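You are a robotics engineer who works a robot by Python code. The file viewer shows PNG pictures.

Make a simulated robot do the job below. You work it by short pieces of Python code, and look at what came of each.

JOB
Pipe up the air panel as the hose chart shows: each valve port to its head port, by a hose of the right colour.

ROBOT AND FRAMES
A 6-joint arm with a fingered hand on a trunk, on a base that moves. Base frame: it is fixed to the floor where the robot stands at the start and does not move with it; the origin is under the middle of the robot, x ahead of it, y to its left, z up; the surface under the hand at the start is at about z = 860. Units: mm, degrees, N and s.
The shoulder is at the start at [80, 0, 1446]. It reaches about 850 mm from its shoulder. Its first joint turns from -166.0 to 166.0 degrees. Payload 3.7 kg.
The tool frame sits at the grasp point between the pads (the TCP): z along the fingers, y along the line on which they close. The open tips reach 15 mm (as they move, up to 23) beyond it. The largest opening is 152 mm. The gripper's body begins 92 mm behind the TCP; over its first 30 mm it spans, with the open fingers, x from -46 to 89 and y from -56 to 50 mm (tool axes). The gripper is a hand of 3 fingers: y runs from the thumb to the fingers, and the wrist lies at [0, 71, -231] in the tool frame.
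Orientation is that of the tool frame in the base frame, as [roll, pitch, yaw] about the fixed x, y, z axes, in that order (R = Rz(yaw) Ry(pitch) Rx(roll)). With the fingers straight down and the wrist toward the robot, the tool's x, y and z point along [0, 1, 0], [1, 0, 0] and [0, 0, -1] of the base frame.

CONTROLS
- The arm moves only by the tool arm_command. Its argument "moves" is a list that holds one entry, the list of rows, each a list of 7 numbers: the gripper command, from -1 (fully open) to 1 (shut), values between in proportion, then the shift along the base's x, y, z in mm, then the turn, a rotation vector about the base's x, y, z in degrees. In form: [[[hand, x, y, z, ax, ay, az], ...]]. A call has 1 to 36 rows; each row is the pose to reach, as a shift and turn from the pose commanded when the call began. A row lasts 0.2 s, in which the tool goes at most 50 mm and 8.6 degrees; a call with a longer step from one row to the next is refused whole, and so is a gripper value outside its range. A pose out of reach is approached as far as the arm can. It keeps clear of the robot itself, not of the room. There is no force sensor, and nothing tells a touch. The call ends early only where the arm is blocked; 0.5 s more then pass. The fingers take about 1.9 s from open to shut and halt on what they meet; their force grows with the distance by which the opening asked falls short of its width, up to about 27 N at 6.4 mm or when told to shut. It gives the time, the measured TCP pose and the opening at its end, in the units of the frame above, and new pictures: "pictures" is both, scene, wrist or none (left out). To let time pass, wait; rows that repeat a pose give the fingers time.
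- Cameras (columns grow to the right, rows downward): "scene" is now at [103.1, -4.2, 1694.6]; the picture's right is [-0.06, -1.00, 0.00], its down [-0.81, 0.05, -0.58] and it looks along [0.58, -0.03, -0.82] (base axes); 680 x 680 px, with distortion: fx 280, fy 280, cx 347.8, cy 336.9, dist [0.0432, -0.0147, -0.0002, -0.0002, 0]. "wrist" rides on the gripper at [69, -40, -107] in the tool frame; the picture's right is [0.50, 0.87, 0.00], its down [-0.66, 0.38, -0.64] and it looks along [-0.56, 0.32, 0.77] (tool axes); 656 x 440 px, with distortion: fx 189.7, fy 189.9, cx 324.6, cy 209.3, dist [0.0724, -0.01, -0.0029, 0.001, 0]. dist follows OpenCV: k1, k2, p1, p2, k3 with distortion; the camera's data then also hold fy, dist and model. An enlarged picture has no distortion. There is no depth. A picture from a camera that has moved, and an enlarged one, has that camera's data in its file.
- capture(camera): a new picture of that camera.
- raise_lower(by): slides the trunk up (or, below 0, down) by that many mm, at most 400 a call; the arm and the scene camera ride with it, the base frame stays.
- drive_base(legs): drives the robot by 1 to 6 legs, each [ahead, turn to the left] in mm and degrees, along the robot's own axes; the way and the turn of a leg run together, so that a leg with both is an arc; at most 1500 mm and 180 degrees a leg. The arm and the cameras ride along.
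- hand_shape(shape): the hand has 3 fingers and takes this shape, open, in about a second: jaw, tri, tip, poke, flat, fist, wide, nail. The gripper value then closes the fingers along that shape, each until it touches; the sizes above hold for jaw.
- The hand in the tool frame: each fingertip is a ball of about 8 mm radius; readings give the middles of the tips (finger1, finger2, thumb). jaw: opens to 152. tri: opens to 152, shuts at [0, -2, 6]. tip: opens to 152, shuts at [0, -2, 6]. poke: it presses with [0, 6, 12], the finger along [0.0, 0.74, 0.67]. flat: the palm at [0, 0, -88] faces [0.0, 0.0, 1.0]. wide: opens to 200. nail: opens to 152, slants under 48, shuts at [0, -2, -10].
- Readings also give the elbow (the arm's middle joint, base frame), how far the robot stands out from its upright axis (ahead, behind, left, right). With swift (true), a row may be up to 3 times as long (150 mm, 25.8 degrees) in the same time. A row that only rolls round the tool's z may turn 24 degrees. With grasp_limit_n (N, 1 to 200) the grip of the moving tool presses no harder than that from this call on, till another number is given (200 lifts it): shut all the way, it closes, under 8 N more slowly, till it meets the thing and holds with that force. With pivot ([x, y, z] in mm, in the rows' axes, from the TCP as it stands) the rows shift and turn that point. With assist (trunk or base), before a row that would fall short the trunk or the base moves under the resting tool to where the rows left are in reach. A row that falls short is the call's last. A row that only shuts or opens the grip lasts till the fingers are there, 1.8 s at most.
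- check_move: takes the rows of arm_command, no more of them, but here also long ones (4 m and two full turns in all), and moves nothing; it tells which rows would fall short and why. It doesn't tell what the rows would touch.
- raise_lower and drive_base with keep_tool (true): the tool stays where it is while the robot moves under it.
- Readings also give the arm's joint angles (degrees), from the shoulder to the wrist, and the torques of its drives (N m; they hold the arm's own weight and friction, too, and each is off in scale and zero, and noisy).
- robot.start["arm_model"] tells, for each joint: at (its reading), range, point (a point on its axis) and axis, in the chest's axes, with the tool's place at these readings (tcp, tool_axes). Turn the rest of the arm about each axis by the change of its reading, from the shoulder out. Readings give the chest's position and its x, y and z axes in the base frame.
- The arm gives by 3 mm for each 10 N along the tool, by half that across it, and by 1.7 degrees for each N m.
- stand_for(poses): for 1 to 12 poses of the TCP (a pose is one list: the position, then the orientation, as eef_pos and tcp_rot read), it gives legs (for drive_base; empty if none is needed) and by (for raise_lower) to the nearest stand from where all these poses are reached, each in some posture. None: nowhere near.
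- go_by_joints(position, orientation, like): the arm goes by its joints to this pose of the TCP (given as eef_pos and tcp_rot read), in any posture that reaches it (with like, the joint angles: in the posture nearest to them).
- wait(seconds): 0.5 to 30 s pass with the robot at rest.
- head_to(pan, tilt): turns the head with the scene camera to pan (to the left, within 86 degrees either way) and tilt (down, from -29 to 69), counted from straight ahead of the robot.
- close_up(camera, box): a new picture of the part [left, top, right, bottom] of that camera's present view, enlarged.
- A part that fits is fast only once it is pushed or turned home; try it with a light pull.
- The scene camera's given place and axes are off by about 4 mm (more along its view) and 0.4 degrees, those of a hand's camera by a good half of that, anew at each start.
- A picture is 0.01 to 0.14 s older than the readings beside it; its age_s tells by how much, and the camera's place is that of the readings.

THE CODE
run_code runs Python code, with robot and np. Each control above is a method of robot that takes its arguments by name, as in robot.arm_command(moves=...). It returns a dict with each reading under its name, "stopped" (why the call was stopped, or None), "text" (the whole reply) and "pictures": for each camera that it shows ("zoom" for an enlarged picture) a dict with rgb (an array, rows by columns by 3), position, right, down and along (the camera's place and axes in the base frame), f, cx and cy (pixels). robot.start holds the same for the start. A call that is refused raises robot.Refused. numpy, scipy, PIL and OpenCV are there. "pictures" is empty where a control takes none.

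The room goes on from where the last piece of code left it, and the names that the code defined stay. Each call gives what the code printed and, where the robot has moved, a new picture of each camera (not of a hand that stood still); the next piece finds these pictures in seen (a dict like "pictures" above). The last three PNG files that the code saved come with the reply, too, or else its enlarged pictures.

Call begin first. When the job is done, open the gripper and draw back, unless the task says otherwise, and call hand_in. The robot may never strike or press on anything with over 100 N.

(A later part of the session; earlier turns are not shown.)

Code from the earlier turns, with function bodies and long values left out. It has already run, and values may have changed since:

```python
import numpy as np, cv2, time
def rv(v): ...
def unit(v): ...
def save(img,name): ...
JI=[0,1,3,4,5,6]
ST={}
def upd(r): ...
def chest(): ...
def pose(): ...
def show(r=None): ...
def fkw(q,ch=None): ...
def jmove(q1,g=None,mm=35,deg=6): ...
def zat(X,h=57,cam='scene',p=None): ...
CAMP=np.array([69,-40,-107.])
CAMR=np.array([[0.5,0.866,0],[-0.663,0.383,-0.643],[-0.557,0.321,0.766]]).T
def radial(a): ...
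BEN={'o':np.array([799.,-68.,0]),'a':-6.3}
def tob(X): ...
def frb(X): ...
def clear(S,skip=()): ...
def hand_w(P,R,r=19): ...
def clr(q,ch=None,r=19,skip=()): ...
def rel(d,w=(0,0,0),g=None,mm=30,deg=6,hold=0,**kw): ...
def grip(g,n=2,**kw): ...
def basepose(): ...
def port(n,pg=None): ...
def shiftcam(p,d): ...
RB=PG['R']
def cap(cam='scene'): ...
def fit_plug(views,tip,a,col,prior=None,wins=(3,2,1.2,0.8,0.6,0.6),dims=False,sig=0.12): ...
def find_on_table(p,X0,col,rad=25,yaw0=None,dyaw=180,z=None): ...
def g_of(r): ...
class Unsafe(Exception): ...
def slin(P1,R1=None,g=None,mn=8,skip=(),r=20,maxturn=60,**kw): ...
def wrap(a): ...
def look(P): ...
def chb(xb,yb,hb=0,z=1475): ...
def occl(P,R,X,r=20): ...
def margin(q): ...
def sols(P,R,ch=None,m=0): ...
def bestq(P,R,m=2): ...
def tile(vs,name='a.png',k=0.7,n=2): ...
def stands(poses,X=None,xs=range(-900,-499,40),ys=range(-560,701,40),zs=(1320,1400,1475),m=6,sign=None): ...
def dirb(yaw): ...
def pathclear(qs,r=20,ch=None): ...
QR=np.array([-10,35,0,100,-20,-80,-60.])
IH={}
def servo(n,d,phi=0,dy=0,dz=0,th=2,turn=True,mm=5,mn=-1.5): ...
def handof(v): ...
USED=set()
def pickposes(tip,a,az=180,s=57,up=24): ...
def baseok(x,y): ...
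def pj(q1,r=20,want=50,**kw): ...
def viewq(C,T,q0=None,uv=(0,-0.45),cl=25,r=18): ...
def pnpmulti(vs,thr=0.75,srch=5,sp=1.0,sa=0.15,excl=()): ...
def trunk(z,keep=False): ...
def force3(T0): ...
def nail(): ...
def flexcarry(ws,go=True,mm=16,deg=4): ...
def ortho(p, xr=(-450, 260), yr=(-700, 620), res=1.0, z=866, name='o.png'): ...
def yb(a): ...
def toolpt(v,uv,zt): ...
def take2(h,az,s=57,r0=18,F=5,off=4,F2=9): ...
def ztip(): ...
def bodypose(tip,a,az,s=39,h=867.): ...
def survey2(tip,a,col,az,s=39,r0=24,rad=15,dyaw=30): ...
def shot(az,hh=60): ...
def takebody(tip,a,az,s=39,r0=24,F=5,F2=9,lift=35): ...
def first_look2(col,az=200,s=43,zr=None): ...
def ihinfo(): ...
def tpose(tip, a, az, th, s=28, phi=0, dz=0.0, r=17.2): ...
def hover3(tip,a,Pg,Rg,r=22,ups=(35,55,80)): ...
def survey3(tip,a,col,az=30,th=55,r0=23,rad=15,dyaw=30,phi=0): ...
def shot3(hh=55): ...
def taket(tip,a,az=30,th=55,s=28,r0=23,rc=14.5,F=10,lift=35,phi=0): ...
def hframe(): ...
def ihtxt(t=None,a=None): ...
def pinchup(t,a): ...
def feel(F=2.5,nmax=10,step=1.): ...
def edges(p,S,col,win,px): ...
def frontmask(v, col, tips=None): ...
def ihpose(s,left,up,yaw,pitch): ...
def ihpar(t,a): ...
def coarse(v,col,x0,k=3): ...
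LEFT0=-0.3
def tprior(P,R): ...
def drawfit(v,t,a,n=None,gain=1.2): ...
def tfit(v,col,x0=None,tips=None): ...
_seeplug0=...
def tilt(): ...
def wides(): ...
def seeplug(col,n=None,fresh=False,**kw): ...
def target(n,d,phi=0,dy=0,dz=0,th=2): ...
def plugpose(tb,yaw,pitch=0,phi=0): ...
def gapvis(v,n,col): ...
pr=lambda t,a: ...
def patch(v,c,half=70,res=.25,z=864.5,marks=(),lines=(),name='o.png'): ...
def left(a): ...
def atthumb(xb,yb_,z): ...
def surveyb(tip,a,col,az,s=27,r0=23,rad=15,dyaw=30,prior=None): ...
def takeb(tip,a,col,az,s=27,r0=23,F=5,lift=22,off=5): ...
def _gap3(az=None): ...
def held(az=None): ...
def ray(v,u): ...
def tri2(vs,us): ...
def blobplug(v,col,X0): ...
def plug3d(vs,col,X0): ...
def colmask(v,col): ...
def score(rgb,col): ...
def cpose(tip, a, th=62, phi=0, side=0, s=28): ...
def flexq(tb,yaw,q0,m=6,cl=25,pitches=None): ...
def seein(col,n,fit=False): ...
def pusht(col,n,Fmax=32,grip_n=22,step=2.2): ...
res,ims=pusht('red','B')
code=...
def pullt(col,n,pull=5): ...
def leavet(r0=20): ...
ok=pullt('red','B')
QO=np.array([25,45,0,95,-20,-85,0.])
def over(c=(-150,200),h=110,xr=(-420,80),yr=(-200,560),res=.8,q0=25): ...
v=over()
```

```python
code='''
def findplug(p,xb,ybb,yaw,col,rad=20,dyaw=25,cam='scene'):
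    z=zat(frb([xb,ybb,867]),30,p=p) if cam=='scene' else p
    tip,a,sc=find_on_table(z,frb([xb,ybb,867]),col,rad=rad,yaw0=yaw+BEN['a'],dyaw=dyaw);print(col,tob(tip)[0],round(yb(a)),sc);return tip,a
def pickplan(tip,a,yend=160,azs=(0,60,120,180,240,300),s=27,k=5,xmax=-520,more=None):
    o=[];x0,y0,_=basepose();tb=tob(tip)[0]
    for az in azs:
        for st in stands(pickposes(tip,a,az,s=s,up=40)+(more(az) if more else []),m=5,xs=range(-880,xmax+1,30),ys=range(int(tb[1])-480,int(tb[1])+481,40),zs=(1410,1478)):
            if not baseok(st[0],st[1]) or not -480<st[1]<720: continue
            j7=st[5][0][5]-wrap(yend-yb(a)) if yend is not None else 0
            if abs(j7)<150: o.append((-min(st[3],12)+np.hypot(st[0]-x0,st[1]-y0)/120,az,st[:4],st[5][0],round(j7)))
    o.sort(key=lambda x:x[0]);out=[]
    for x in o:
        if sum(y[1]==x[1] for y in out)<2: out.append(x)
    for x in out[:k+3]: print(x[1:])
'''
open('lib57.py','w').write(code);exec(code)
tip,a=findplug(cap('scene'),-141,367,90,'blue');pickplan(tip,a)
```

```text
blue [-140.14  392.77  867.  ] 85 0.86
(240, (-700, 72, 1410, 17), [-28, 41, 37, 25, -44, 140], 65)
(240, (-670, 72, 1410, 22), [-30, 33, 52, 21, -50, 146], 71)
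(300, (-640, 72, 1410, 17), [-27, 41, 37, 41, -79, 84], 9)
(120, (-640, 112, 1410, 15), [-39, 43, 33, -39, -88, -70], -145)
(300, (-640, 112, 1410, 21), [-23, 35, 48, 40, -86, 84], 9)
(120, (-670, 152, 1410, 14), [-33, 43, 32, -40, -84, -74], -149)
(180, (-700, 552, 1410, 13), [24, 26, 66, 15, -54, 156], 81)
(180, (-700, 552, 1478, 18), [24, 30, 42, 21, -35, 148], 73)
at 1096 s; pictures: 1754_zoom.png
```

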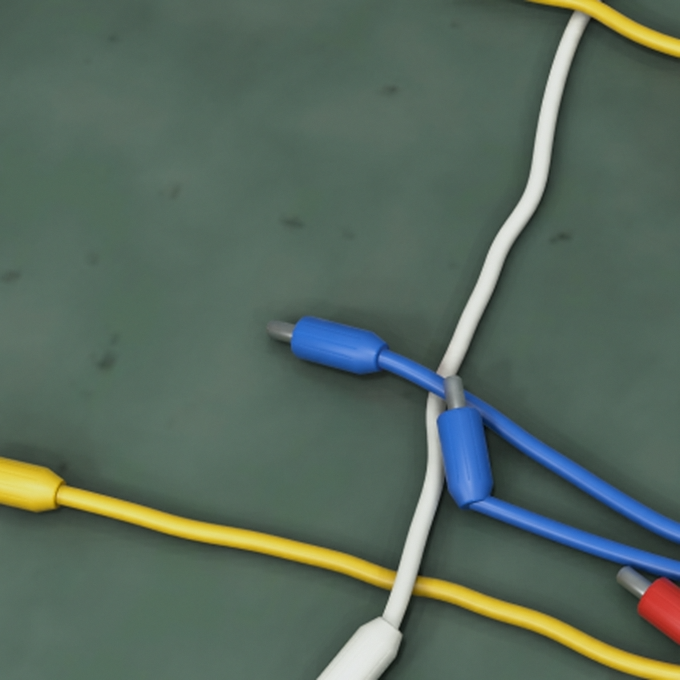

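```python
pj(QR,r=23);upd(robot.drive_base(legs=[[45,0]]));print(basepose());trunk(1420);nail()
tip,a=surveyb(tip,a,'blue',240,rad=15)
```

```text
(np.float64(-658.9235362717775), np.float64(60.66963316541435), np.float64(-0.6408597918280687))
grasp q [-32.  34.   0.  49.  21. -47. 147.]
plug [708.13 338.48 866.41] b [-139.19  391.86  866.41] yaw 71.5 [(22, 73, 112)] 0.84
at 1117 s; pictures: scene, wrist, o.png
```

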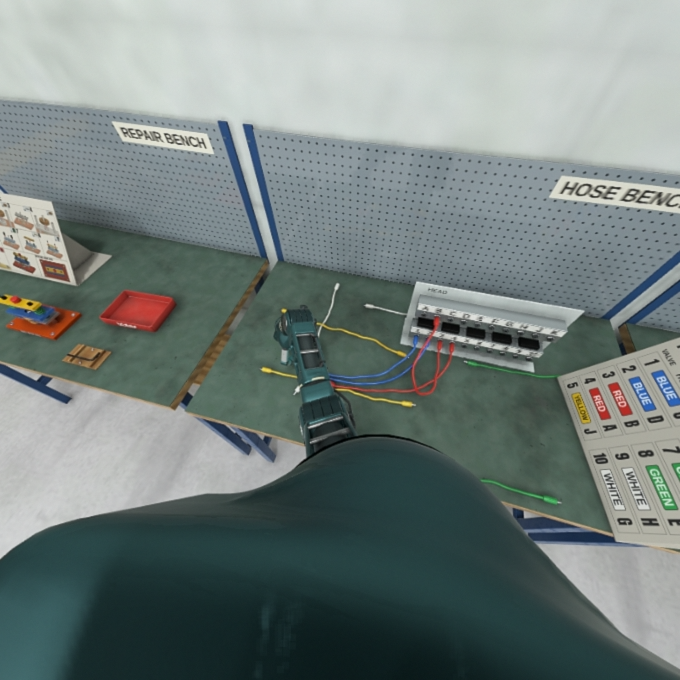

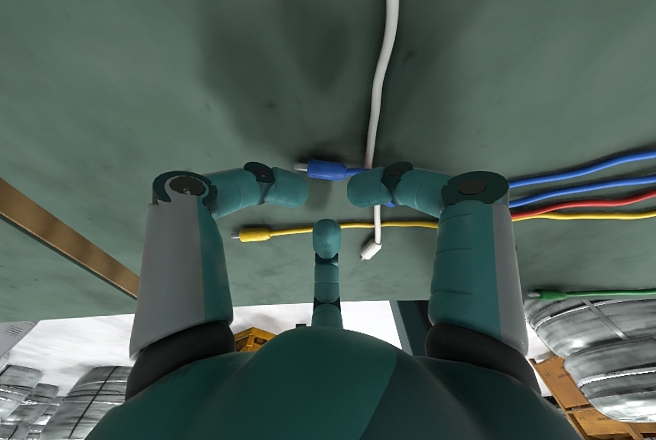

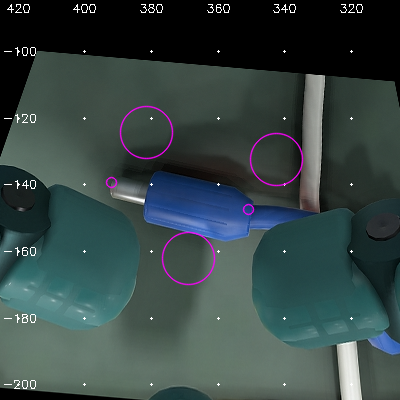

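```python
takeb(tip,a,'blue',240,s=23,r0=22,lift=45)
ws=[([-250,330,950],105),([-370,210,935],135),([-455,95,895],160)]
flexcarry(ws,go=False)
```

```text
touch [(869.5, 0.1), (870.9, 0.6), (870.6, 1.0), (869.0, 2.7)]
shut [[15.7, 9.2, -9.9], [-14.2, 8.6, -8.9], [-0.4, -16.9, -10.0]] 18.4
lifted [[14.2, 7.2, -9.8], [-13.6, 7.5, -8.6], [0.1, -15.5, -10.9]] 15.8
  via ([-250, 330, 950], 105) pitch 0 roll 0 [-30.  14.   0. 100.  28. -84. 138.]
  via ([-370, 210, 935], 135) pitch 0 roll 0 [ -16.   -5.    0.  119.   43. -109.  106.]
Traceback (most recent call last):
  File "code180", line 3, in <module>
    flexcarry(ws,go=False)
    ~~~~~~~~~^^^^^^^^^^^^^
Unsafe: no flex pose [-455, 95, 895] 160
at 1125 s; pictures: scene, wrist, a.png
```

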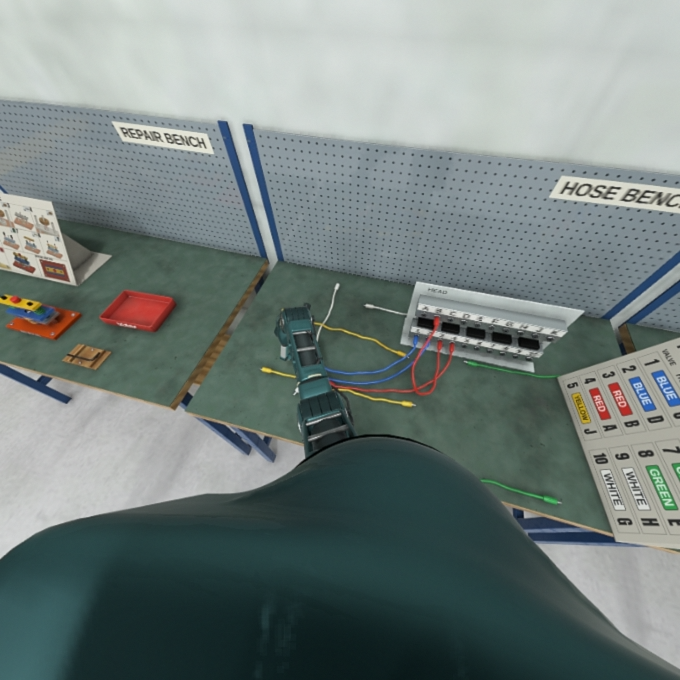

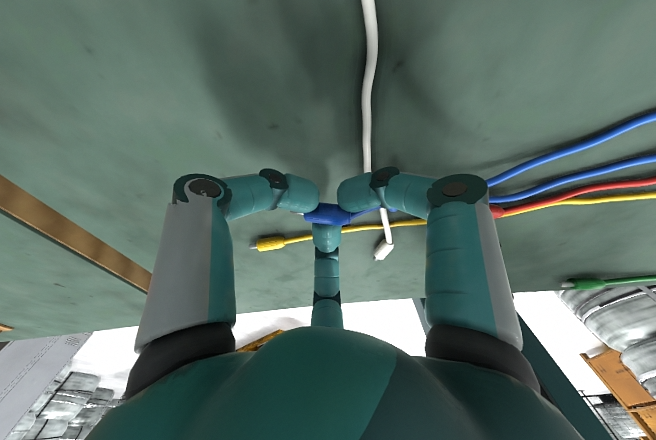

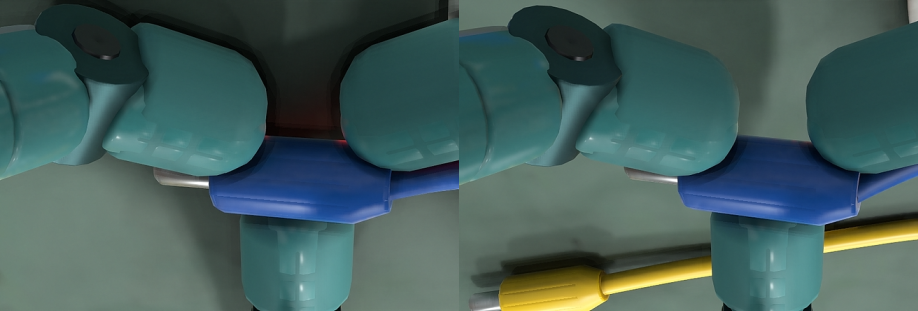

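```python
code='''
def drop(tb,yaw,via=None):
    ws=(via or [])+[(list(np.array(tb)+[0,0,22]),yaw)]
    flexcarry(ws);P,R=pose();slin(P-[0,0,16],R,r=17,mn=2,mm=6)
    grip(g_of(28),n=5,grasp_limit_n=200);P,R=pose();c,Rc=chest();lat=unit(np.cross([0,0,1],P-c-Rc@[80,0,0]))
    for tl in (0,8,16):
        try: slin(P+RB@[-6,0,40],rv(-lat*tl)@R,r=28,mn=2,mm=8,hold=2);break
        except Unsafe: pass
    upd(robot.wait(seconds=1.5))
def hangviews(X0,col,dirs=((-.45,.55),(-.75,-.35)),D=215):
    # two wrist views of a plug hanging at X0, from the robot's side
    vs=[]
    for dx,dy in dirs:
        d=unit(RB@[dx,dy,.85]);q,e=viewq(X0+D*d,X0,uv=(0,-.5),cl=30,r=24)
        pj(q,r=24,want=25);rel([0,0,0],hold=2);vs.append(zat(X0,62,'wrist'))
    return vs
'''
open('lib58.py','w').write(code);exec(code)
flexcarry([([-170,350,1000],85),([-310,270,970],115)])
upd(robot.drive_base(legs=[[-90,0]],keep_tool=True));print(basepose(),held())
drop([-462,85,874],162,via=[([-400,170,925],140)])
show();v=zat(frb([-440,75,835]),90,'wrist');save(v['rgb'],'a.png')
```

```text
via ([-170, 350, 1000], 85) pitch 0 roll 0 [-30.  26.   0.  92.  17. -81. 157.]
  via ([-310, 270, 970], 115) pitch 0 roll 0 [-24.   5.   0. 117.  35. -98. 130.]
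  clear 45.6 70.8 yaw change 37
(np.float64(-751.8283020341689), np.float64(64.13871065593057), np.float64(-0.7408597918280693)) True
  via ([-400, 170, 925], 140) pitch 0 roll -30 [  11.   -7.    0.  110.   62. -107.   65.]
Traceback (most recent call last):
  File "code181", line 21, in <module>
    drop([-462,85,874],162,via=[([-400,170,925],140)])
    ~~~~^^^^^^^^^^^^^^^^^^^^^^^^^^^^^^^^^^^^^^^^^^^^^^
Unsafe: no flex pose [np.int64(-462), np.int64(85), np.int64(896)] 162
at 1133 s; pictures: scene, wrist
```

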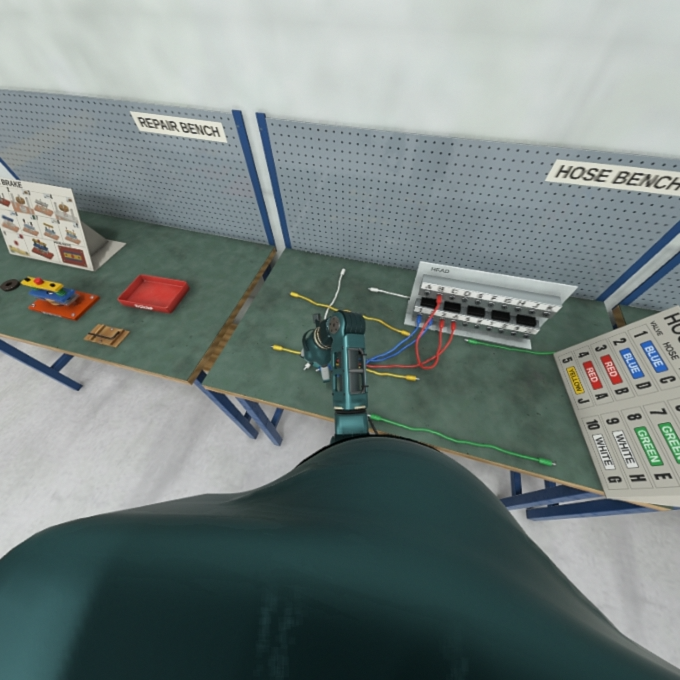

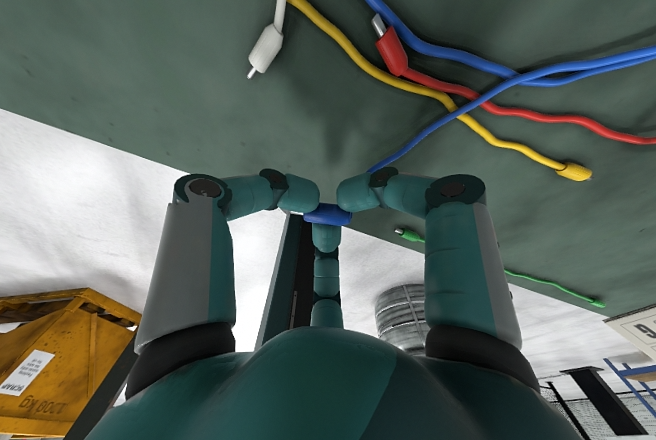

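```python
code='''
def flexq(tb,yaw,q0,m=6,cl=25,pitches=None):
    best=None;body=IH.get('mode')=='body'
    for pitch in pitches or ((0,-15,15,-30,30,-45) if tilt() or body else (0,15,30,45,60,75)):
        for phi in range(-75,76,15):
            for q in sols(*plugpose(tb,yaw,pitch,phi),m=m):
                c=abs(pitch)*(.5 if tilt() or body else 1)+abs(phi)*(.3 if tilt() else .8)+(0.5 if tilt() else .25)*np.abs(q-q0).max()
                if (best is None or c<best[0]) and clr(q,r=12)[0]>cl: best=(c,q,pitch,phi)
    if best is None: raise Unsafe(f'no flex pose {tb} {yaw}')
    return best[1:]
def drop(jb,yaw,via=None):
    # jb: where the plug's rear is to be let go (x,y)
    best=None;q0=np.array(ST['joint angles'],float)
    for pitch in (0,-15,-30,-45):
      for dyw in (0,-15,15,-30):
        tb=np.r_[jb,874.]+42*np.array([np.cos(np.radians(yaw+dyw))*np.cos(np.radians(pitch)),np.sin(np.radians(yaw+dyw))*np.cos(np.radians(pitch)),np.sin(np.radians(pitch))])
        for phi in (0,-15,15,-30,30):
            P,R=plugpose(tb,yaw+dyw,pitch,phi);s=sols(P,R,m=4);s2=sols(P+[0,0,30],R,m=3);c=abs(phi)+abs(dyw)*.7+abs(pitch)*.3
            if s and s2 and (best is None or c<best[0]) and clr(s[0],r=28)[0]>4: best=(c,P,R,pitch,dyw,phi)
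    if best is None: raise Unsafe('no drop pose')
    _,P,R,*par=best;print('drop',par)
    flexcarry((via or [])+[(P+[0,0,30],R)]);slin(P,R,r=17,mn=2,mm=6)
    grip(g_of(28),n=5,grasp_limit_n=200);slin(P+RB@[-4,0,30],R,r=28,mn=2,mm=8,hold=2);upd(robot.wait(seconds=1.5))
'''
open('lib59.py','w').write(code);exec(code)
trunk(1478,keep=True)
drop([-424,72],162,via=[([-400,170,935],140)])
show();v=zat(frb([-440,75,835]),90,'wrist');save(v['rgb'],'a.png')
```

```text
drop [-15, 0, 0]
  via ([-400, 170, 935], 140) pitch 0 roll 0 [  -6.    3.    0.   98.   41. -108.   86.]
  pose [   3.  -13.    0.  109.   25. -110.   48.]
  clear 101.2 42.9 yaw change 47
t 1146.4 pos [370.7, 69.2, 890.3] rot [167.1, -7.3, 35.9] w 39.1 q [2.6, -13.3, 0.0, 109.0, 24.8, -109.7, 47.4] stop None
at 1146 s; pictures: scene, wrist, a.png
```

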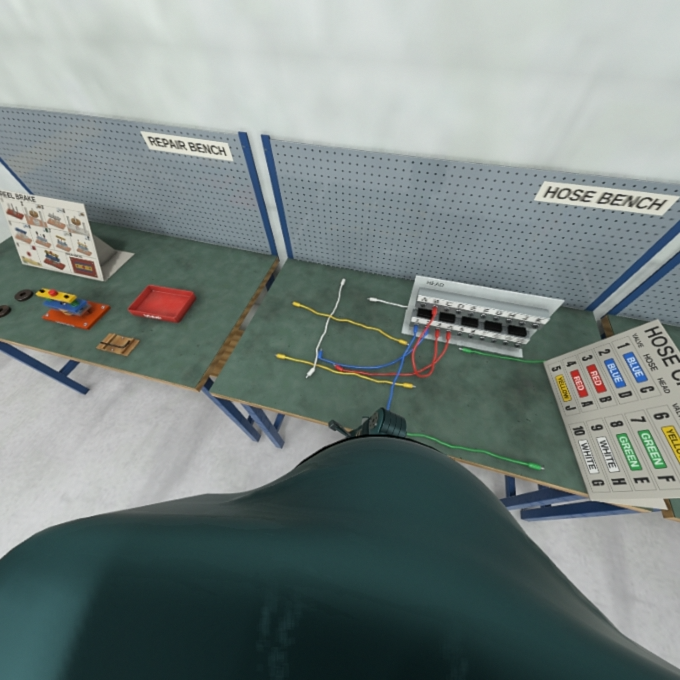

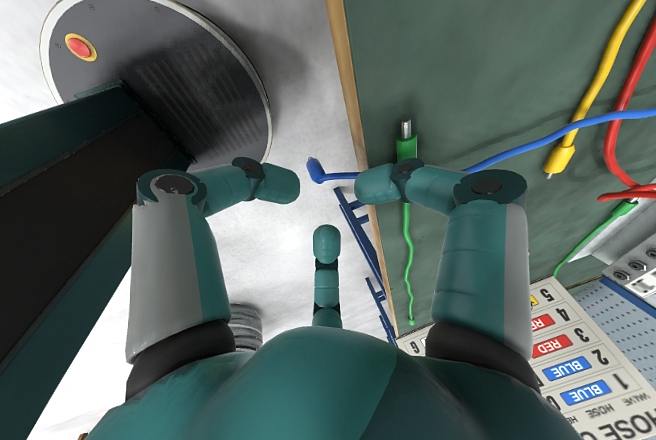

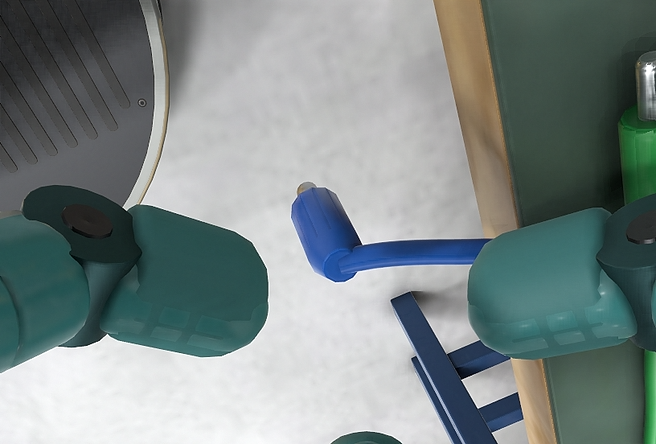

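```python
code='''
def twoviews(X0,col,hh=62):
    vs=[zat(X0,hh,'wrist')];q=np.array(ST['joint angles'],float);c0=vs[0]['position'];best=None
    X=np.array([X0+RB@d for d in ([0,0,0],[10,0,20],[-10,0,-20],[0,12,0],[0,-12,0],[25,0,25])])
    for d1 in (-18,-12,0,12,18):
      for d7 in (-50,-30,0,30,50):
        for d6 in (0,8):
          q1=q+[d1,0,0,0,0,d6,d7]
          if margin(q1)<2: continue
          P,R,_=fkw(q1);c=P+R@CAMP;xc=((X-P)@R-CAMP)@CAMR;ang=np.degrees(np.arccos(unit(c-X0)@unit(c0-X0)))
          if occl(P,R,X,28)>5 and (np.abs(xc[:,0]/xc[:,2])<1).all() and (np.abs(xc[:,1]/xc[:,2])<.7).all():
              s=min(ang,35)-.05*abs(d7)
              if (best is None or s>best[0]) and pathclear([q,q1],28).min()>8: best=(s,q1)
    jmove(best[1]);rel([0,0,0],hold=2);vs.append(zat(X0,hh,'wrist'));return vs
'''
open('lib60.py','w').write(code);exec(code)
X0=frb([-430,75,828]);VS=twoviews(X0,'blue');tip,a=plug3d(VS,'blue',X0)
```

```text
plug [-441.75   71.43  809.67] yaw -91 pitch -89 rear [-441.73   72.19  851.66] [(13, 65, 87), (0, 37, 71)]
at 1148 s; pictures: scene, wrist, b.png
```

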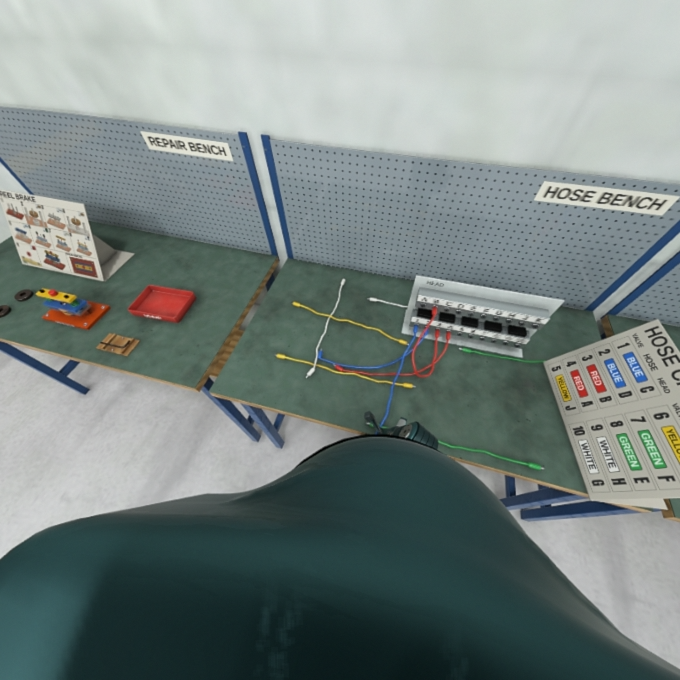

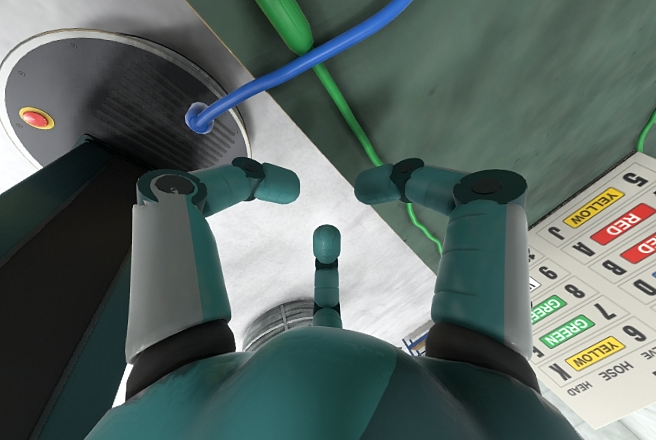

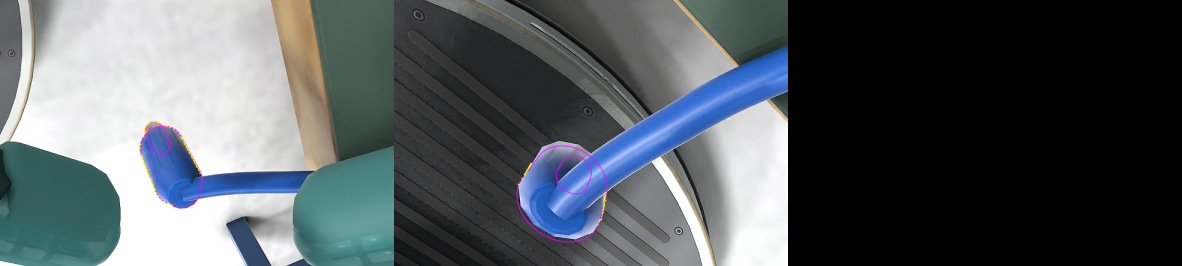

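```python
code='''
def cpose2(tip,a,hyaw,th=74,phi=0,side=0,s=27):
    a=unit(a);up=np.array([0,0,1.])-dirb(hyaw);up=rv(a*phi)@unit(up-a*(a@up));t=np.radians(th)
    z=a*np.sin(t)-up*np.cos(t);u=a*np.cos(t)+up*np.sin(t);ut=radial(30);zt=np.array([0,0,1.])
    R=np.array([u,np.cross(z,u),z]).T@np.array([ut,np.cross(zt,ut),zt]);R=rv(u*side)@R
    return tip-s*a-R@[0,0,6],R
def chuckplan2(tip,a,hyaw,ch=None,m=5,verbose=True):
    best=None
    for th in (74,67,81,60,88):
        for phi in (0,-12,12,-25,25,-40,40):
            for side in (0,-10,10,-20,20):
                c=abs(th-74)*.6+abs(phi)*.5+abs(side)*.9
                if best is not None and c>=best[0]: continue
                P,R=cpose2(tip,a,hyaw,th,phi,side);s1=sols(P,R,ch,m);s2=sols(P-50*R[:,2],R,ch,m-2)
                if s1 and s2 and clr(s1[0],ch,23)[0]>5: best=(c,th,phi,side,s1[0][JI].round())
    if verbose: print('chuck',best)
    return best
def jaw(r=24):
    if ST['shape']!='jaw':
        if clr(np.array(ST['joint angles']),r=84)[0]<25: raise Unsafe('no room to open')
        upd(robot.hand_shape(shape='jaw'))
    grip(g_of(r),n=5,grasp_limit_n=200)
def chuckapproach(tip,a,col,hyaw,VS):
    b=chuckplan2(tip,a,hyaw)
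    if b is None: raise Unsafe('no chuck pose')
    par=b[1:4];IH.clear();IH.update(az=30,th=76,mode='tilt',col=col,up0=6.2,par=(hyaw,)+par)
    Pg,Rg=cpose2(tip,a,hyaw,*par);Ph=Pg-50*Rg[:,2]
    pj(bestq(Ph,Rg),r=24,want=30);slin(Ph,Rg,r=24,mm=15,hold=2)
    v=zat(tip-20*a,56,'wrist');frontmask(v,col);t,a_,info=fit_plug([v],tip,a,col,wins=(5,4,3,2,1.2,.8),prior=lambda t,x:np.r_[(t-24*x-tip+24*a)/3,(x-a)*6])
    print('hover fit',(RB.T@(t-tip)).round(1),info);ims=[drawfit(v,t,a_)]
    if info[0][1]<30: save(ims[0],'a.png');raise Unsafe('hover fit')
    Pg=Pg+(t-27*a_)-(tip-27*a)
    slin(Pg-22*Rg[:,2],Rg,r=23,g=g_of(23),mm=8,mn=1);slin(Pg,Rg,r=23,mm=5,mn=1,hold=2)
    v=shot3();frontmask(v,col);P,R=handof(v);t0,a0=t,a_
    t,a_,info=fit_plug([v],t0,a0,col,wins=(4,3,2,1.2,.8,.6),prior=lambda t,x:np.r_[(t-24*x-t0+24*a0)/2,(x-a0)*6])
    tt,aa=R.T@(t-P),R.T@a_;d=tt-27*aa-[0,0,6];print('in fingers',ihtxt(tt,aa),info,'off',d.round(1));ims.append(drawfit(v,t,a_));tile(ims,k=.8)
    IH['off']=R@d;return t,a_
def chuckclose(col):
    d=IH['off']
    if np.linalg.norm(d)>9: raise Unsafe('off centre')
    rel(d,mm=3,hold=1);grip(1,n=2,grasp_limit_n=4);r=grip(1,n=3,grasp_limit_n=14);print(r['fingertips'],r['grip_width'])
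    if not 9<r['grip_width']<16: raise Unsafe('chuck width')
    IH['t'],IH['a']=ihpose(30,0,6,0,0);seeplug(col,fresh=True);save(IH['im'],'b.png')
'''
open('lib61.py','w').write(code);exec(code)
q=np.array(ST['joint angles'],float);P,R=pose()
pj(QR,r=28);jaw()
tip,a=chuckapproach(tip,a,'blue',-5,VS)
```

```text
chuck (0.0, 74, 0, 0, array([-32., -21.,  98., -52., -76., -67.]))
hover fit [ 1.7  1.9 -0.1] [(15, 71, 91)]
in fingers s 29.3 left -0.4 up 4.8 yaw -1.6 pitch 0.8 [(24, 72, 98)] off [-2.4 -0.9  1.1]
at 1168 s; pictures: scene, wrist, a.png
```

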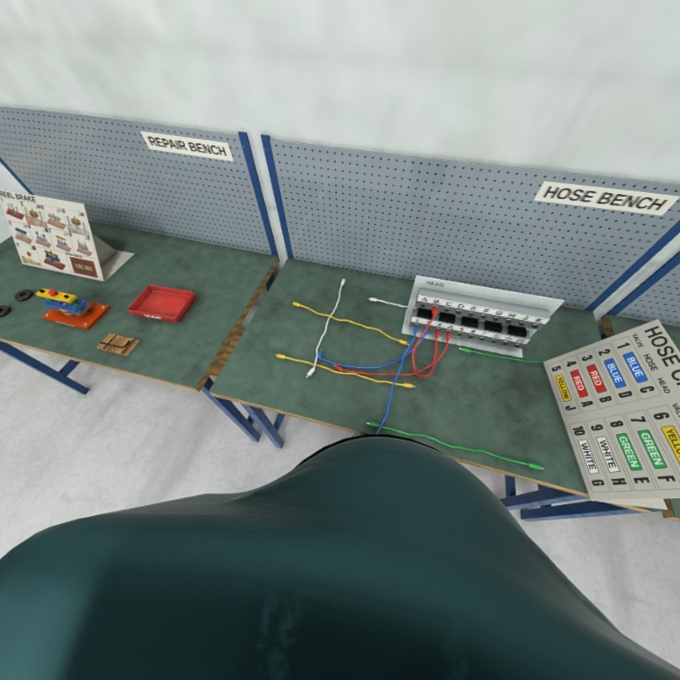

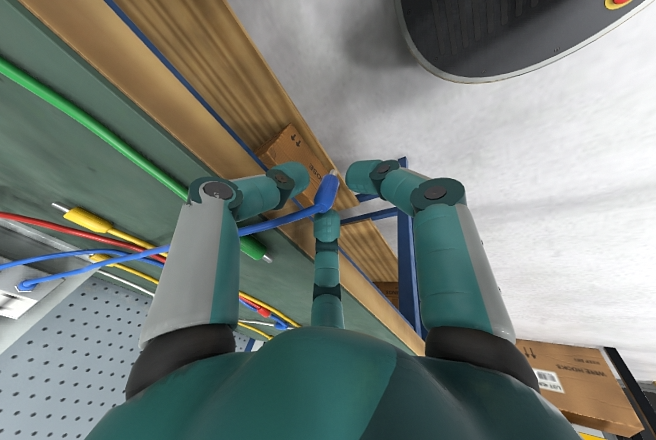

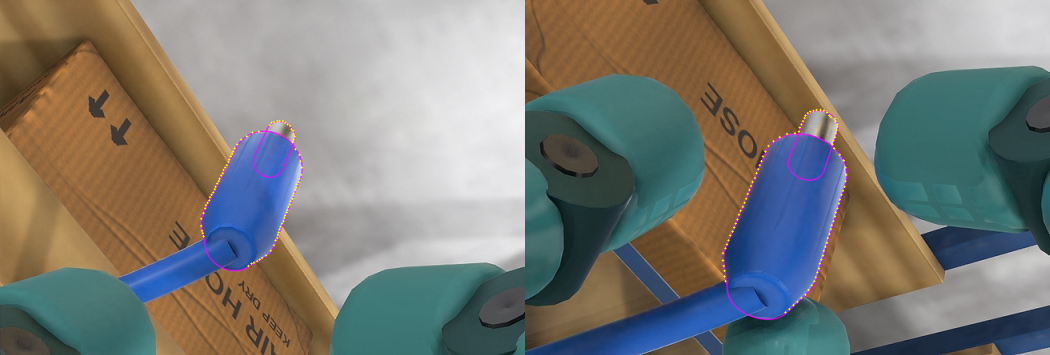

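```python
chuckclose('blue')
P,R=pose();slin(P+RB@[6,0,70],R,r=14,mn=1,mm=8,hold=1);print(held())
for d in (45,-28): print([q[JI].round().tolist() for q in sols(*target('C',d,th=0))])
ws=[([-370,125,960],110),([-270,100,1030],60),([-140,-30,1070],15),target('C',45,dz=18,th=0)]
flexcarry(ws,go=False)
```

```text
[[11.2, 6.1, 3.9], [-9.6, 4.5, 6.3], [-0.4, -12.3, 5.5]] 11.1
ih s 29.5 left -0.2 up 6.1 yaw -0.4 pitch -7.2(18, 15)
Traceback (most recent call last):
  File "code185", line 1, in <module>
    chuckclose('blue')
    ~~~~~~~~~~^^^^^^^^
Unsafe: poor in-hand fit
at 1170 s; pictures: scene, wrist, b.png
```

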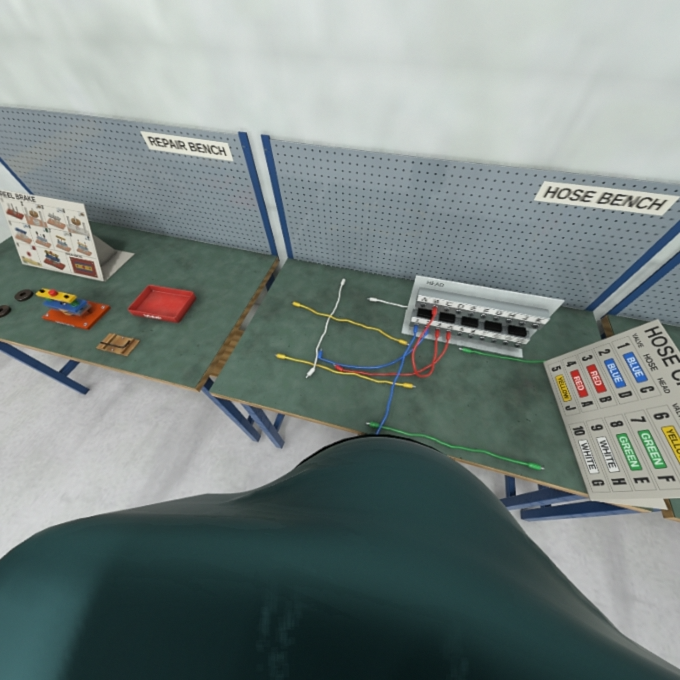

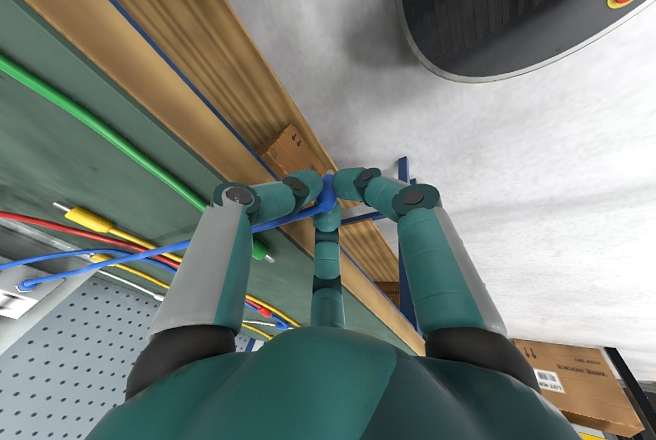

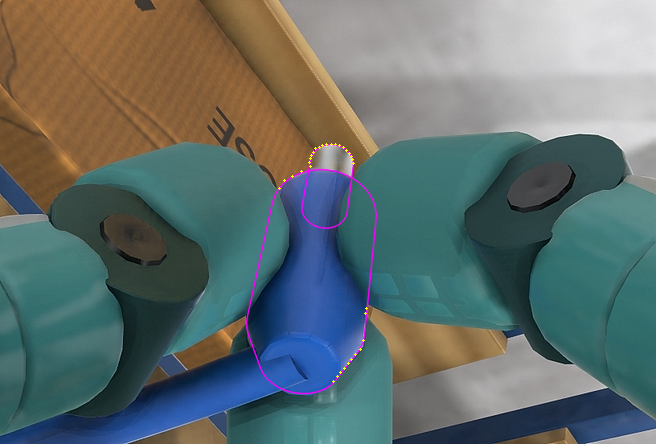

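```python
code=open('lib46.py').read()
i=code.index('def seeplug');j=code.index('def target')
code=code[i:j].replace("info[0][1]<18","info[0][1]<9 or sum(info[0][:2])<18").replace("info[0][1]<27","sum(info[0][:2])<30")
open('lib62.py','w').write(code);exec(code)
IH.update(th=82,up0=6.3)
P,R=pose();slin(P+RB@[6,0,70],R,r=14,mn=1,mm=8,hold=1);print(held())
for d in (45,-28): print([q[JI].round().tolist() for q in sols(*target('C',d,th=0))])
ws=[([-370,125,960],110),([-270,100,1030],60),([-140,-30,1070],15),target('C',45,dz=18,th=0)]
flexcarry(ws,go=False)
```

```text
True
[[28.0, 23.0, 56.0, 68.0, -64.0, -20.0]]
[]
  via ([-370, 125, 960], 110) pitch 0 roll -45 [  24.   35.    0.   23.   26.  -98. -129.]
  via ([-270, 100, 1030], 60) pitch 15 roll -30 [  35.   13.    0.   61.   58. -104.  -82.]
  via ([-140, -30, 1070], 15) pitch 15 roll 0 [ 36.  14.   0.  64.  79. -85. -40.]
  pose [ 28.  22.   0.  62.  66. -66. -15.]
  clear 48.3 -13.4 yaw change 6
at 1173 s; pictures: scene, wrist
```

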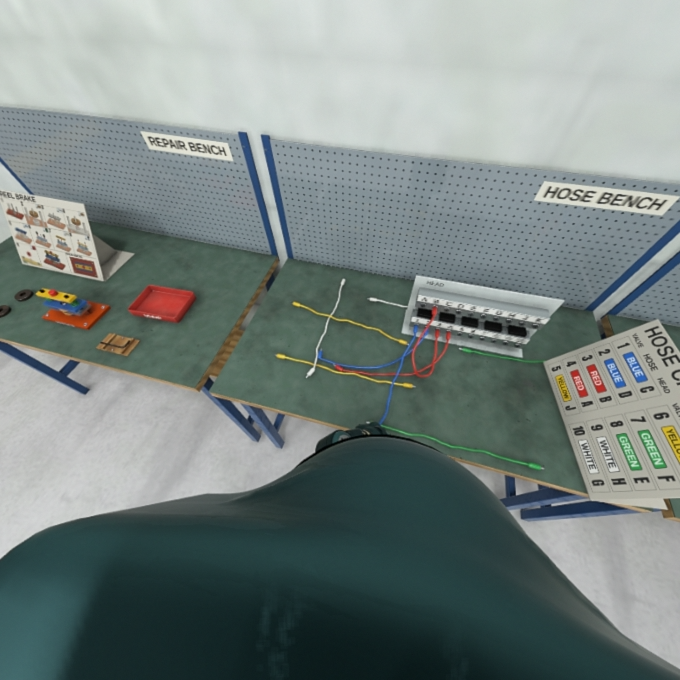

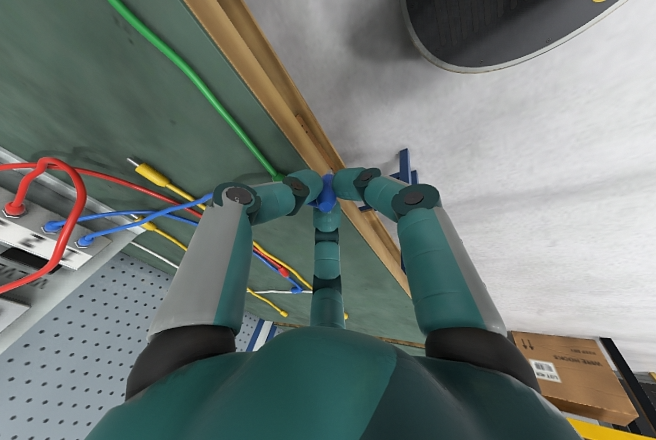

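```python
code='''
def insreach(n,phi=0,dxs=range(-150,201,25),zs=range(1300,1479,30),k=4):
    x,y,hd=basepose();o=[];ps=[target(n,45,phi,dz=18,th=0),target(n,-28,phi,th=0)];z0=ST['chest position'][2]
    for dx in dxs:
        if not baseok(x+dx,y): continue
        for z in list(zs)+[1478]:
            ch=chb(x+dx,y+dx*np.sin(np.radians(hd)),hd,z);s=[sols(P,R,ch,3) for P,R in ps]
            if all(s): m=min(margin(q[0]) for q in s);o.append((round(-min(m,20)+abs(dx)/10+abs(z-z0)/30,1),dx,z,round(m),s[0][0][JI].round().tolist(),s[1][0][JI].round().tolist()))
    o.sort()
    for r in o[:k]: print(r)
    return o
'''
open('lib63.py','w').write(code);exec(code)
o=insreach('C');print(np.array(ST['joint angles']).round())
```

```text
(-18.1, 0, 1420, 24, [28.0, 21.0, 76.0, 62.0, -72.0, -2.0], [24.0, 36.0, 46.0, 67.0, -62.0, -15.0])
(-17.1, 0, 1390, 31, [28.0, 22.0, 82.0, 60.0, -75.0, 3.0], [24.0, 35.0, 56.0, 63.0, -65.0, -7.0])
(-16.6, 25, 1450, 24, [30.0, 17.0, 76.0, 63.0, -72.0, -7.0], [25.0, 32.0, 47.0, 68.0, -62.0, -19.0])
(-16.1, 0, 1360, 36, [28.0, 22.0, 88.0, 59.0, -79.0, 9.0], [24.0, 34.0, 63.0, 60.0, -69.0, -0.0])
[-30. -22.   0. 114. -50. -84. -80.]
at 1173 s; pictures: none, as the robot has not moved
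```

```python
code='''
def viaq(tb,yaw,pitches,q0): return flexq(tb,yaw,q0,pitches=pitches,cl=35)
def jpath(qs,go=True,mm=16,deg=4):
    qs=[np.array(ST['joint angles'],float)]+list(qs);c=pathclear(qs,14);V=port(IH['from'])-30*RB[:,0];log=[]
    for a_,b_ in zip(qs,qs[1:]):
        for t in (.25,.5,.75,1):
            P,R,_=fkw(a_+(b_-a_)*t);J=P+R@(IH['t']-42*IH['a']);d=R.T@unit(V-J);log.append((round(np.linalg.norm(V-J)),round(np.degrees(np.arctan2(d[1],d[0]))%360),round(np.degrees(np.arccos(-d[2])))))
    print('clear',c.min(),'len/az/off',log)
    if go:
        if c.min()<min(10,c[0]-1) or max(l[0] for l in log)>425: raise Unsafe('jpath')
        for q in qs[1:]:
            jmove(q,mm=mm,deg=deg)
            if not held(): raise Unsafe('lost grip')
        rel([0,0,0],hold=2)
'''
open('lib64.py','w').write(code);exec(code)
IH['from']='1';q0=np.array(ST['joint angles'],float);qs=[]
for tb,yw,pt in (([-400,95,930],125,(-55,-65,-45)),([-330,120,1000],85,(-25,-35,-15)),([-230,60,1050],45,(0,-15,15))):
    q0,p_,f_=viaq(tb,yw,pt,q0);qs.append(q0);print(q0.round(),p_,f_)
jpath(qs,go=False)
```

```text
[   4.    4.    0.  106.  -11. -108. -119.] -55 -45
[  28.    7.    0.   92.   31. -106. -102.] -15 -60
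[  37.   13.    0.   63.   65. -105.  -62.] 15 -15
clear 39.3 len/az/off [(406, 211, 94), (397, 209, 85), (383, 208, 80), (366, 209, 78), (359, 205, 78), (350, 201, 80), (338, 198, 85), (326, 198, 92), (310, 190, 96), (293, 183, 102), (275, 177, 110), (259, 172, 119)]
at 1173 s; pictures: none, as the robot has not moved
```

```python
jpath(qs);trunk(1410,keep=True)
flexcarry([([-140,-30,1080],15),target('C',45,dz=18,th=0)]);show()
seeplug('blue','C',fresh=True);save(IH['im'],'b.png')
```

```text
clear 39.3 len/az/off [(406, 211, 94), (397, 209, 85), (383, 208, 80), (366, 209, 78), (359, 205, 78), (350, 201, 80), (338, 198, 85), (326, 198, 92), (310, 190, 96), (293, 183, 102), (275, 177, 110), (259, 172, 119)]
  via ([-140, -30, 1080], 15) pitch 15 roll 0 [ 36.  12.   0.  84.  78. -89. -23.]
  pose [ 28.  21.   0.  78.  61. -73.  -1.]
  clear 121.5 63.5 yaw change -45
t 1190.7 pos [711.3, -131.8, 1052.9] rot [103.2, -59.1, 71.7] w 11.0 q [27.4, 21.0, 0.0, 78.6, 60.6, -72.6, -0.3] stop None
ih s 28.9 left -0.1 up 6.1 yaw 1.2 pitch -3.3(19, 15) e [-45.8   1.9  20.1] yaw 1.4 pitch -2.0 ports (1)(5)(B)(C)(G)(H)567ACEFGHJK
at 1191 s; pictures: scene, wrist, b.png
```

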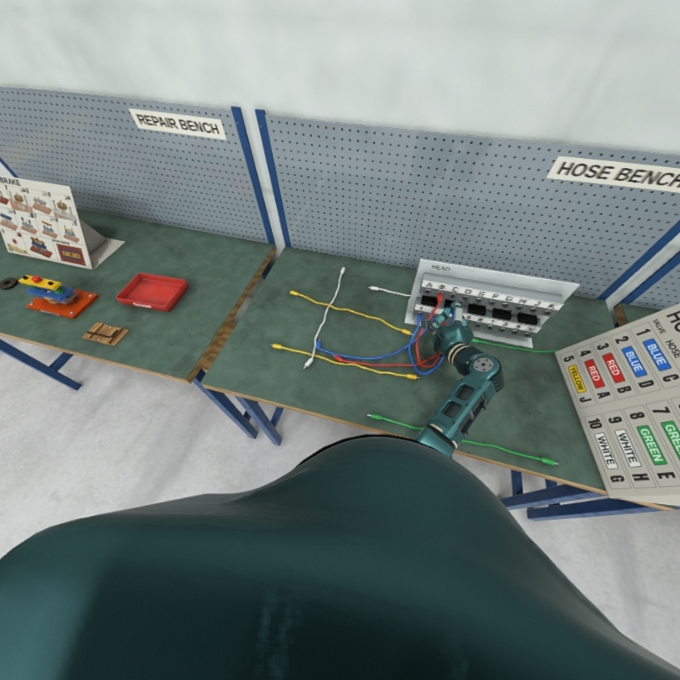

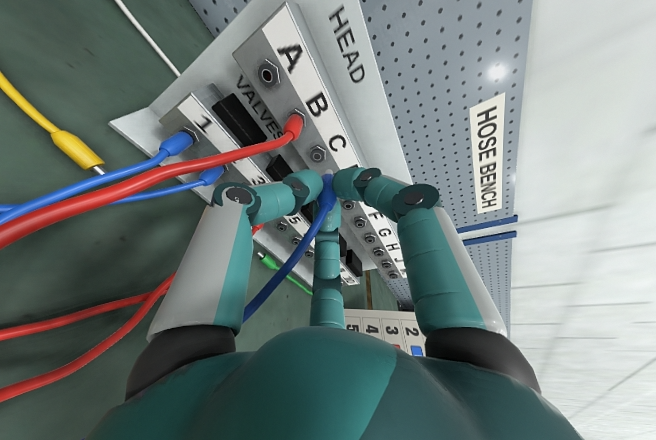

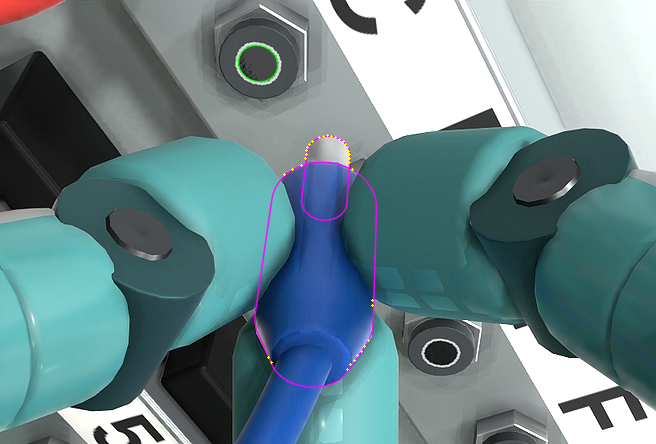

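```python
code='''
def alignt(col,n,phi=0):
    H=[];ims=[]
    for d,dz in ((None,0),(26,8),(15,2)):
        if d: servo(n,d,phi,dz=dz,th=0.3,mm=6)
        seeplug(col,n,fresh=True);H.append(ihpar(IH['t'],IH['a']));ims.append(IH['im'][40:400,150:550])
    x=np.median(H,0);print('spread',np.ptp(H,axis=0).round(1));IH['t'],IH['a']=ihpose(*x)
    servo(n,7,phi,th=0.3,mm=3);IH['T0']=np.array(ST['joint torques']);seein(col,n)
    servo(n,3,turn=False,mm=2);IH['T0']=np.array(ST['joint torques']);seein(col,n);ims.append(IH['im']);return ims
def entert(col,n):
    ims=[]
    for d in (1,-0.5,-2.3,-4):
        servo(n,d,turn=False,mm=1.5);seein(col,n);ims.append(IH['im'])
        if IH['F'][0]<-4.5: break
    return ims
def insertt(col,n,phi=0):
    ims=alignt(col,n,phi)[2:];ims+=entert(col,n)[1::2];ok=False
    if IH['gap']<10.8 and IH['F'][0]>-5:
        res,im2=pusht(col,n);ims+=im2[-1:];print(res)
        if res=='home': ok=pullt(col,n);ims.append(IH['im'])
    else: print('NOT ENTERED')
    tile(ims,k=.8,n=3);return ok
'''
open('lib65.py','w').write(code);exec(code)
ok=insertt('blue','C')
```

```text
ih s 29.4 left -0.5 up 6.8 yaw 4.7 pitch 8.5(7, 10) e [-45.8   3.4  26.8] yaw 5.0 pitch 9.8 ports (1)(5)(B)(C)(G)(H)567ACEFGHJK
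Traceback (most recent call last):
  File "code190", line 25, in <module>
    ok=insertt('blue','C')
Unsafe: poor in-hand fit
at 1191 s; pictures: b.png
```

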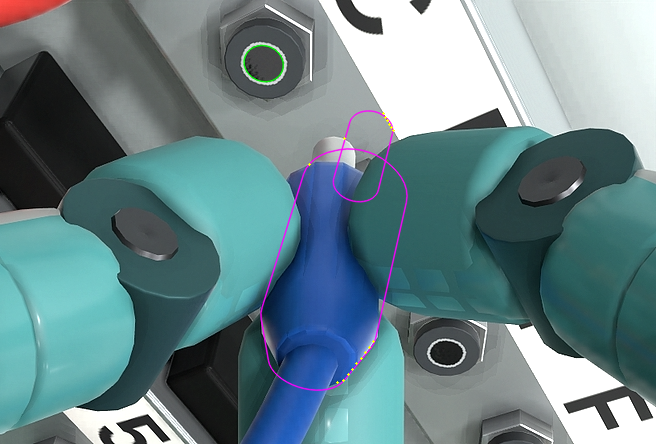

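```python
code=open('lib51.py').read().replace("f(b/np.maximum(r,g),1.2,1.45)","f(b/np.maximum(r,g),1.14,1.32)")+'''
def tfit2(v,col,x0,wide=False):
    P,R=handof(v);frontmask(v,col);pr0=tprior(P,R);out=[];x0=np.array(x0,float)
    D=[(0,0,0),(0,0,4),(0,0,-4),(0,4,0),(0,-4,0),(2,0,0),(-2,0,0)]
    if wide: D+=[(ds,dy,dp) for ds in (-2.5,2.5) for dy in (-4,4) for dp in (-7,7)]+[(0,0,9),(0,0,-9)]
    m=colmask(v,col)-.5;m[v['front']]=0
    for ds,dy,dp in D:
        t,a=ihpose(*(x0+[ds,0,0,dy,dp]));t,a,info=fit_plug([v],P+R@t,R@a,col,prior=pr0,wins=(1.6,1,.7,.5))
        x=ihpar(R.T@(t-P),R.T@a);sc=sum(info[0][:2])-((x-x0)[3:]**2).sum()/(40 if wide else 20)-(x[1]-LEFT0)**2*2-(x[2]-IH['up0'])**2
        out.append((sc,R.T@(t-P),R.T@a,info,v['edge']))
        if not wide and len(out)==1 and sum(info[0][:2])>=33 and np.abs(x-x0)[3:].max()<2: break
    b=max(out,key=lambda o:o[0]);v['edge']=b[4];return b[1:4]
def seeplug(col,n=None,fresh=False,**kw):
    if not tilt(): return _seeplug0(col,n,**kw)
    w=cap('wrist');P,R=handof(w);v=zat(P+R@(IH['t']-16*IH['a']),50,'wrist',w);names=None
    if n is not None: d,names=pnpmulti([v]+wides(),excl=USED);v=shiftcam(v,d);IH['d']=d
    t,a,info=tfit2(v,col,ihpar(IH['t'],IH['a']),wide=fresh);good=info[0][1]>=9 and sum(info[0][:2])>=20
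    Pc,Rc=handof(v);IH.update(Pc=Pc,Rc=Rc,v=v,info=info)
    if good: IH.update(t=t,a=a)
    s='ih '+ihtxt(t,a)+str(info[0][:2]);t,a=Pc+Rc@t,Rc@a
    if n is not None:
        e=RB.T@(t-port(n));ab=RB.T@a;IH['e']=e;IH['names']=names
        s+=f" e {e.round(1)} yaw {np.degrees(np.arctan2(ab[1],ab[0])):.1f} pitch {np.degrees(np.arcsin(ab[2])):.1f} cam {len(names)}"
    print(s);IH['im']=drawfit(v,t,a,n)
    if not good: save(IH['im'],'b.png');raise Unsafe('poor in-hand fit')
    return t,a
'''+open('lib65.py').read().replace("fresh=True","fresh=False")
open('lib66.py','w').write(code);exec(code)
IH['t'],IH['a']=ihpose(28.9,-.1,6.1,1.2,-3.3)
ok=insertt('blue','C')
```

```text
ih s 28.9 left -0.1 up 6.1 yaw 1.2 pitch -3.3(20, 15) e [-45.8   1.9  20.1] yaw 1.4 pitch -2.0 cam 17
ih s 28.9 left -0.2 up 6.1 yaw 1.3 pitch -3.3(19, 15) e [-25.8  -0.4   7.7] yaw 0.3 pitch 0.2 cam 13
ih s 28.9 left -0.2 up 6.1 yaw 1.3 pitch -3.3(18, 15) e [-15.1  -0.8   3.5] yaw -0.2 pitch 0.3 cam 13
spread [0.1 0.1 0.1 0.1 0. ]
  e [-6.6 -0.2 -0.6] yp 0.4 0.3 exp 18.3 gap [] F [0. 0. 0.] cam 12
  e [-4.2  0.2 -0.8] yp 0.3 0.3 exp 15.9 gap [15.5 15.9 15.9 16.3 16.3 16.6 16.7] F [0. 0. 0.] cam 11
  e [-0.5 -0.3  0.3] yp 0.3 0.2 exp 12.2 gap [12.7 13.3 12.8 12.3 12.4 12.1 12.1 11.8] F [ 0.2 -0.  -0.1] cam 12
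  e [ 0.5 -0.1  0.3] yp 0.3 0.2 exp 11.2 gap [10.6 11.9 11.4 11.  11.1 10.7 10.9 10.8] F [ 0.1 -0.1 -0.2] cam 12
  e [ 2.1 -0.9 -0.5] yp 0.3 0.2 exp 9.6 gap [11.3 11.9 11.  11.  11.1 10.8 11.1 10.9] F [-0.  -0.1 -0. ] cam 13
  e [3.4 0.3 0.2] yp 0.2 0.2 exp 8.3 gap [8.6 8.9 8.4 8.6 8.5 8.3 8.6 8.6] F [-1.7 -1.6 -0.7] cam 12
  e [4.6 0.4 0.1] yp 0.2 0.2 exp 7.1 gap [8.  8.3 7.8 7.9 7.9 7.6 7.9] F [-2.4 -1.4 -1. ] cam 12
  e [5.7 0.1 0.1] yp 0.3 0.2 exp 6.0 gap [7.5 7.8 7.1 7.2 7.2 6.9 7.1] F [-3.6 -0.7 -0.8] cam 11
  e [ 8.  -0.   0.1] yp 0.4 0.2 exp 3.7 gap [5.4 5.8 5.6 5.1 5.1 4.6 5. ] F [-6.  -0.3 -0.6] cam 13
  e [ 8.4 -0.   0.1] yp 0.4 0.2 exp 3.3 gap [5.  5.4 5.1 4.6 4.9 4.3 4.8] F [-7.1 -0.3 -0.4] cam 13
  e [ 9.3 -0.1 -0.1] yp 0.4 0.2 exp 2.4 gap [4.5 5.  4.5 4.2 4.2 4.  4.4] F [-9.7  0.   0.2] cam 13
  e [10.1 -0.2 -0.2] yp 0.4 0.2 exp 1.6 gap [3.9 4.4 4.  3.8 3.8 3.5 3.8] F [-11.8  -0.2   0.1] cam 13
  e [14.  -0.2 -0.2] yp 0.4 0.2 exp -2.3 gap [-0.  -0.1  0.1 -0.1 -0.5 -0.3] F [-11.5  -0.4   0.3] cam 13
  e [14.  -0.2 -0.1] yp 0.4 0.2 exp -2.3 gap [-0.2 -0.1 14.6 -0.8 -0.1 -0.2] F [-10.2  -0.3   0.2] cam 13
  e [14.3 -0.3 -0.2] yp 0.5 0.4 exp -2.6 gap [-0.1 -0.1  0.2 -0.2 -0.7 -0.9] F [-12.4   0.2   1.1] cam 13
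home
  e [13.3 -0.3 -0.2] yp 0.3 0.3 exp -1.6 gap [-0.1 -0.2  0.1 -0.2 -0.6 -1. ] F [ 5.6 -0.2  0.4] cam 12
SEATED C
at 1212 s; pictures: scene, wrist, a.png
```

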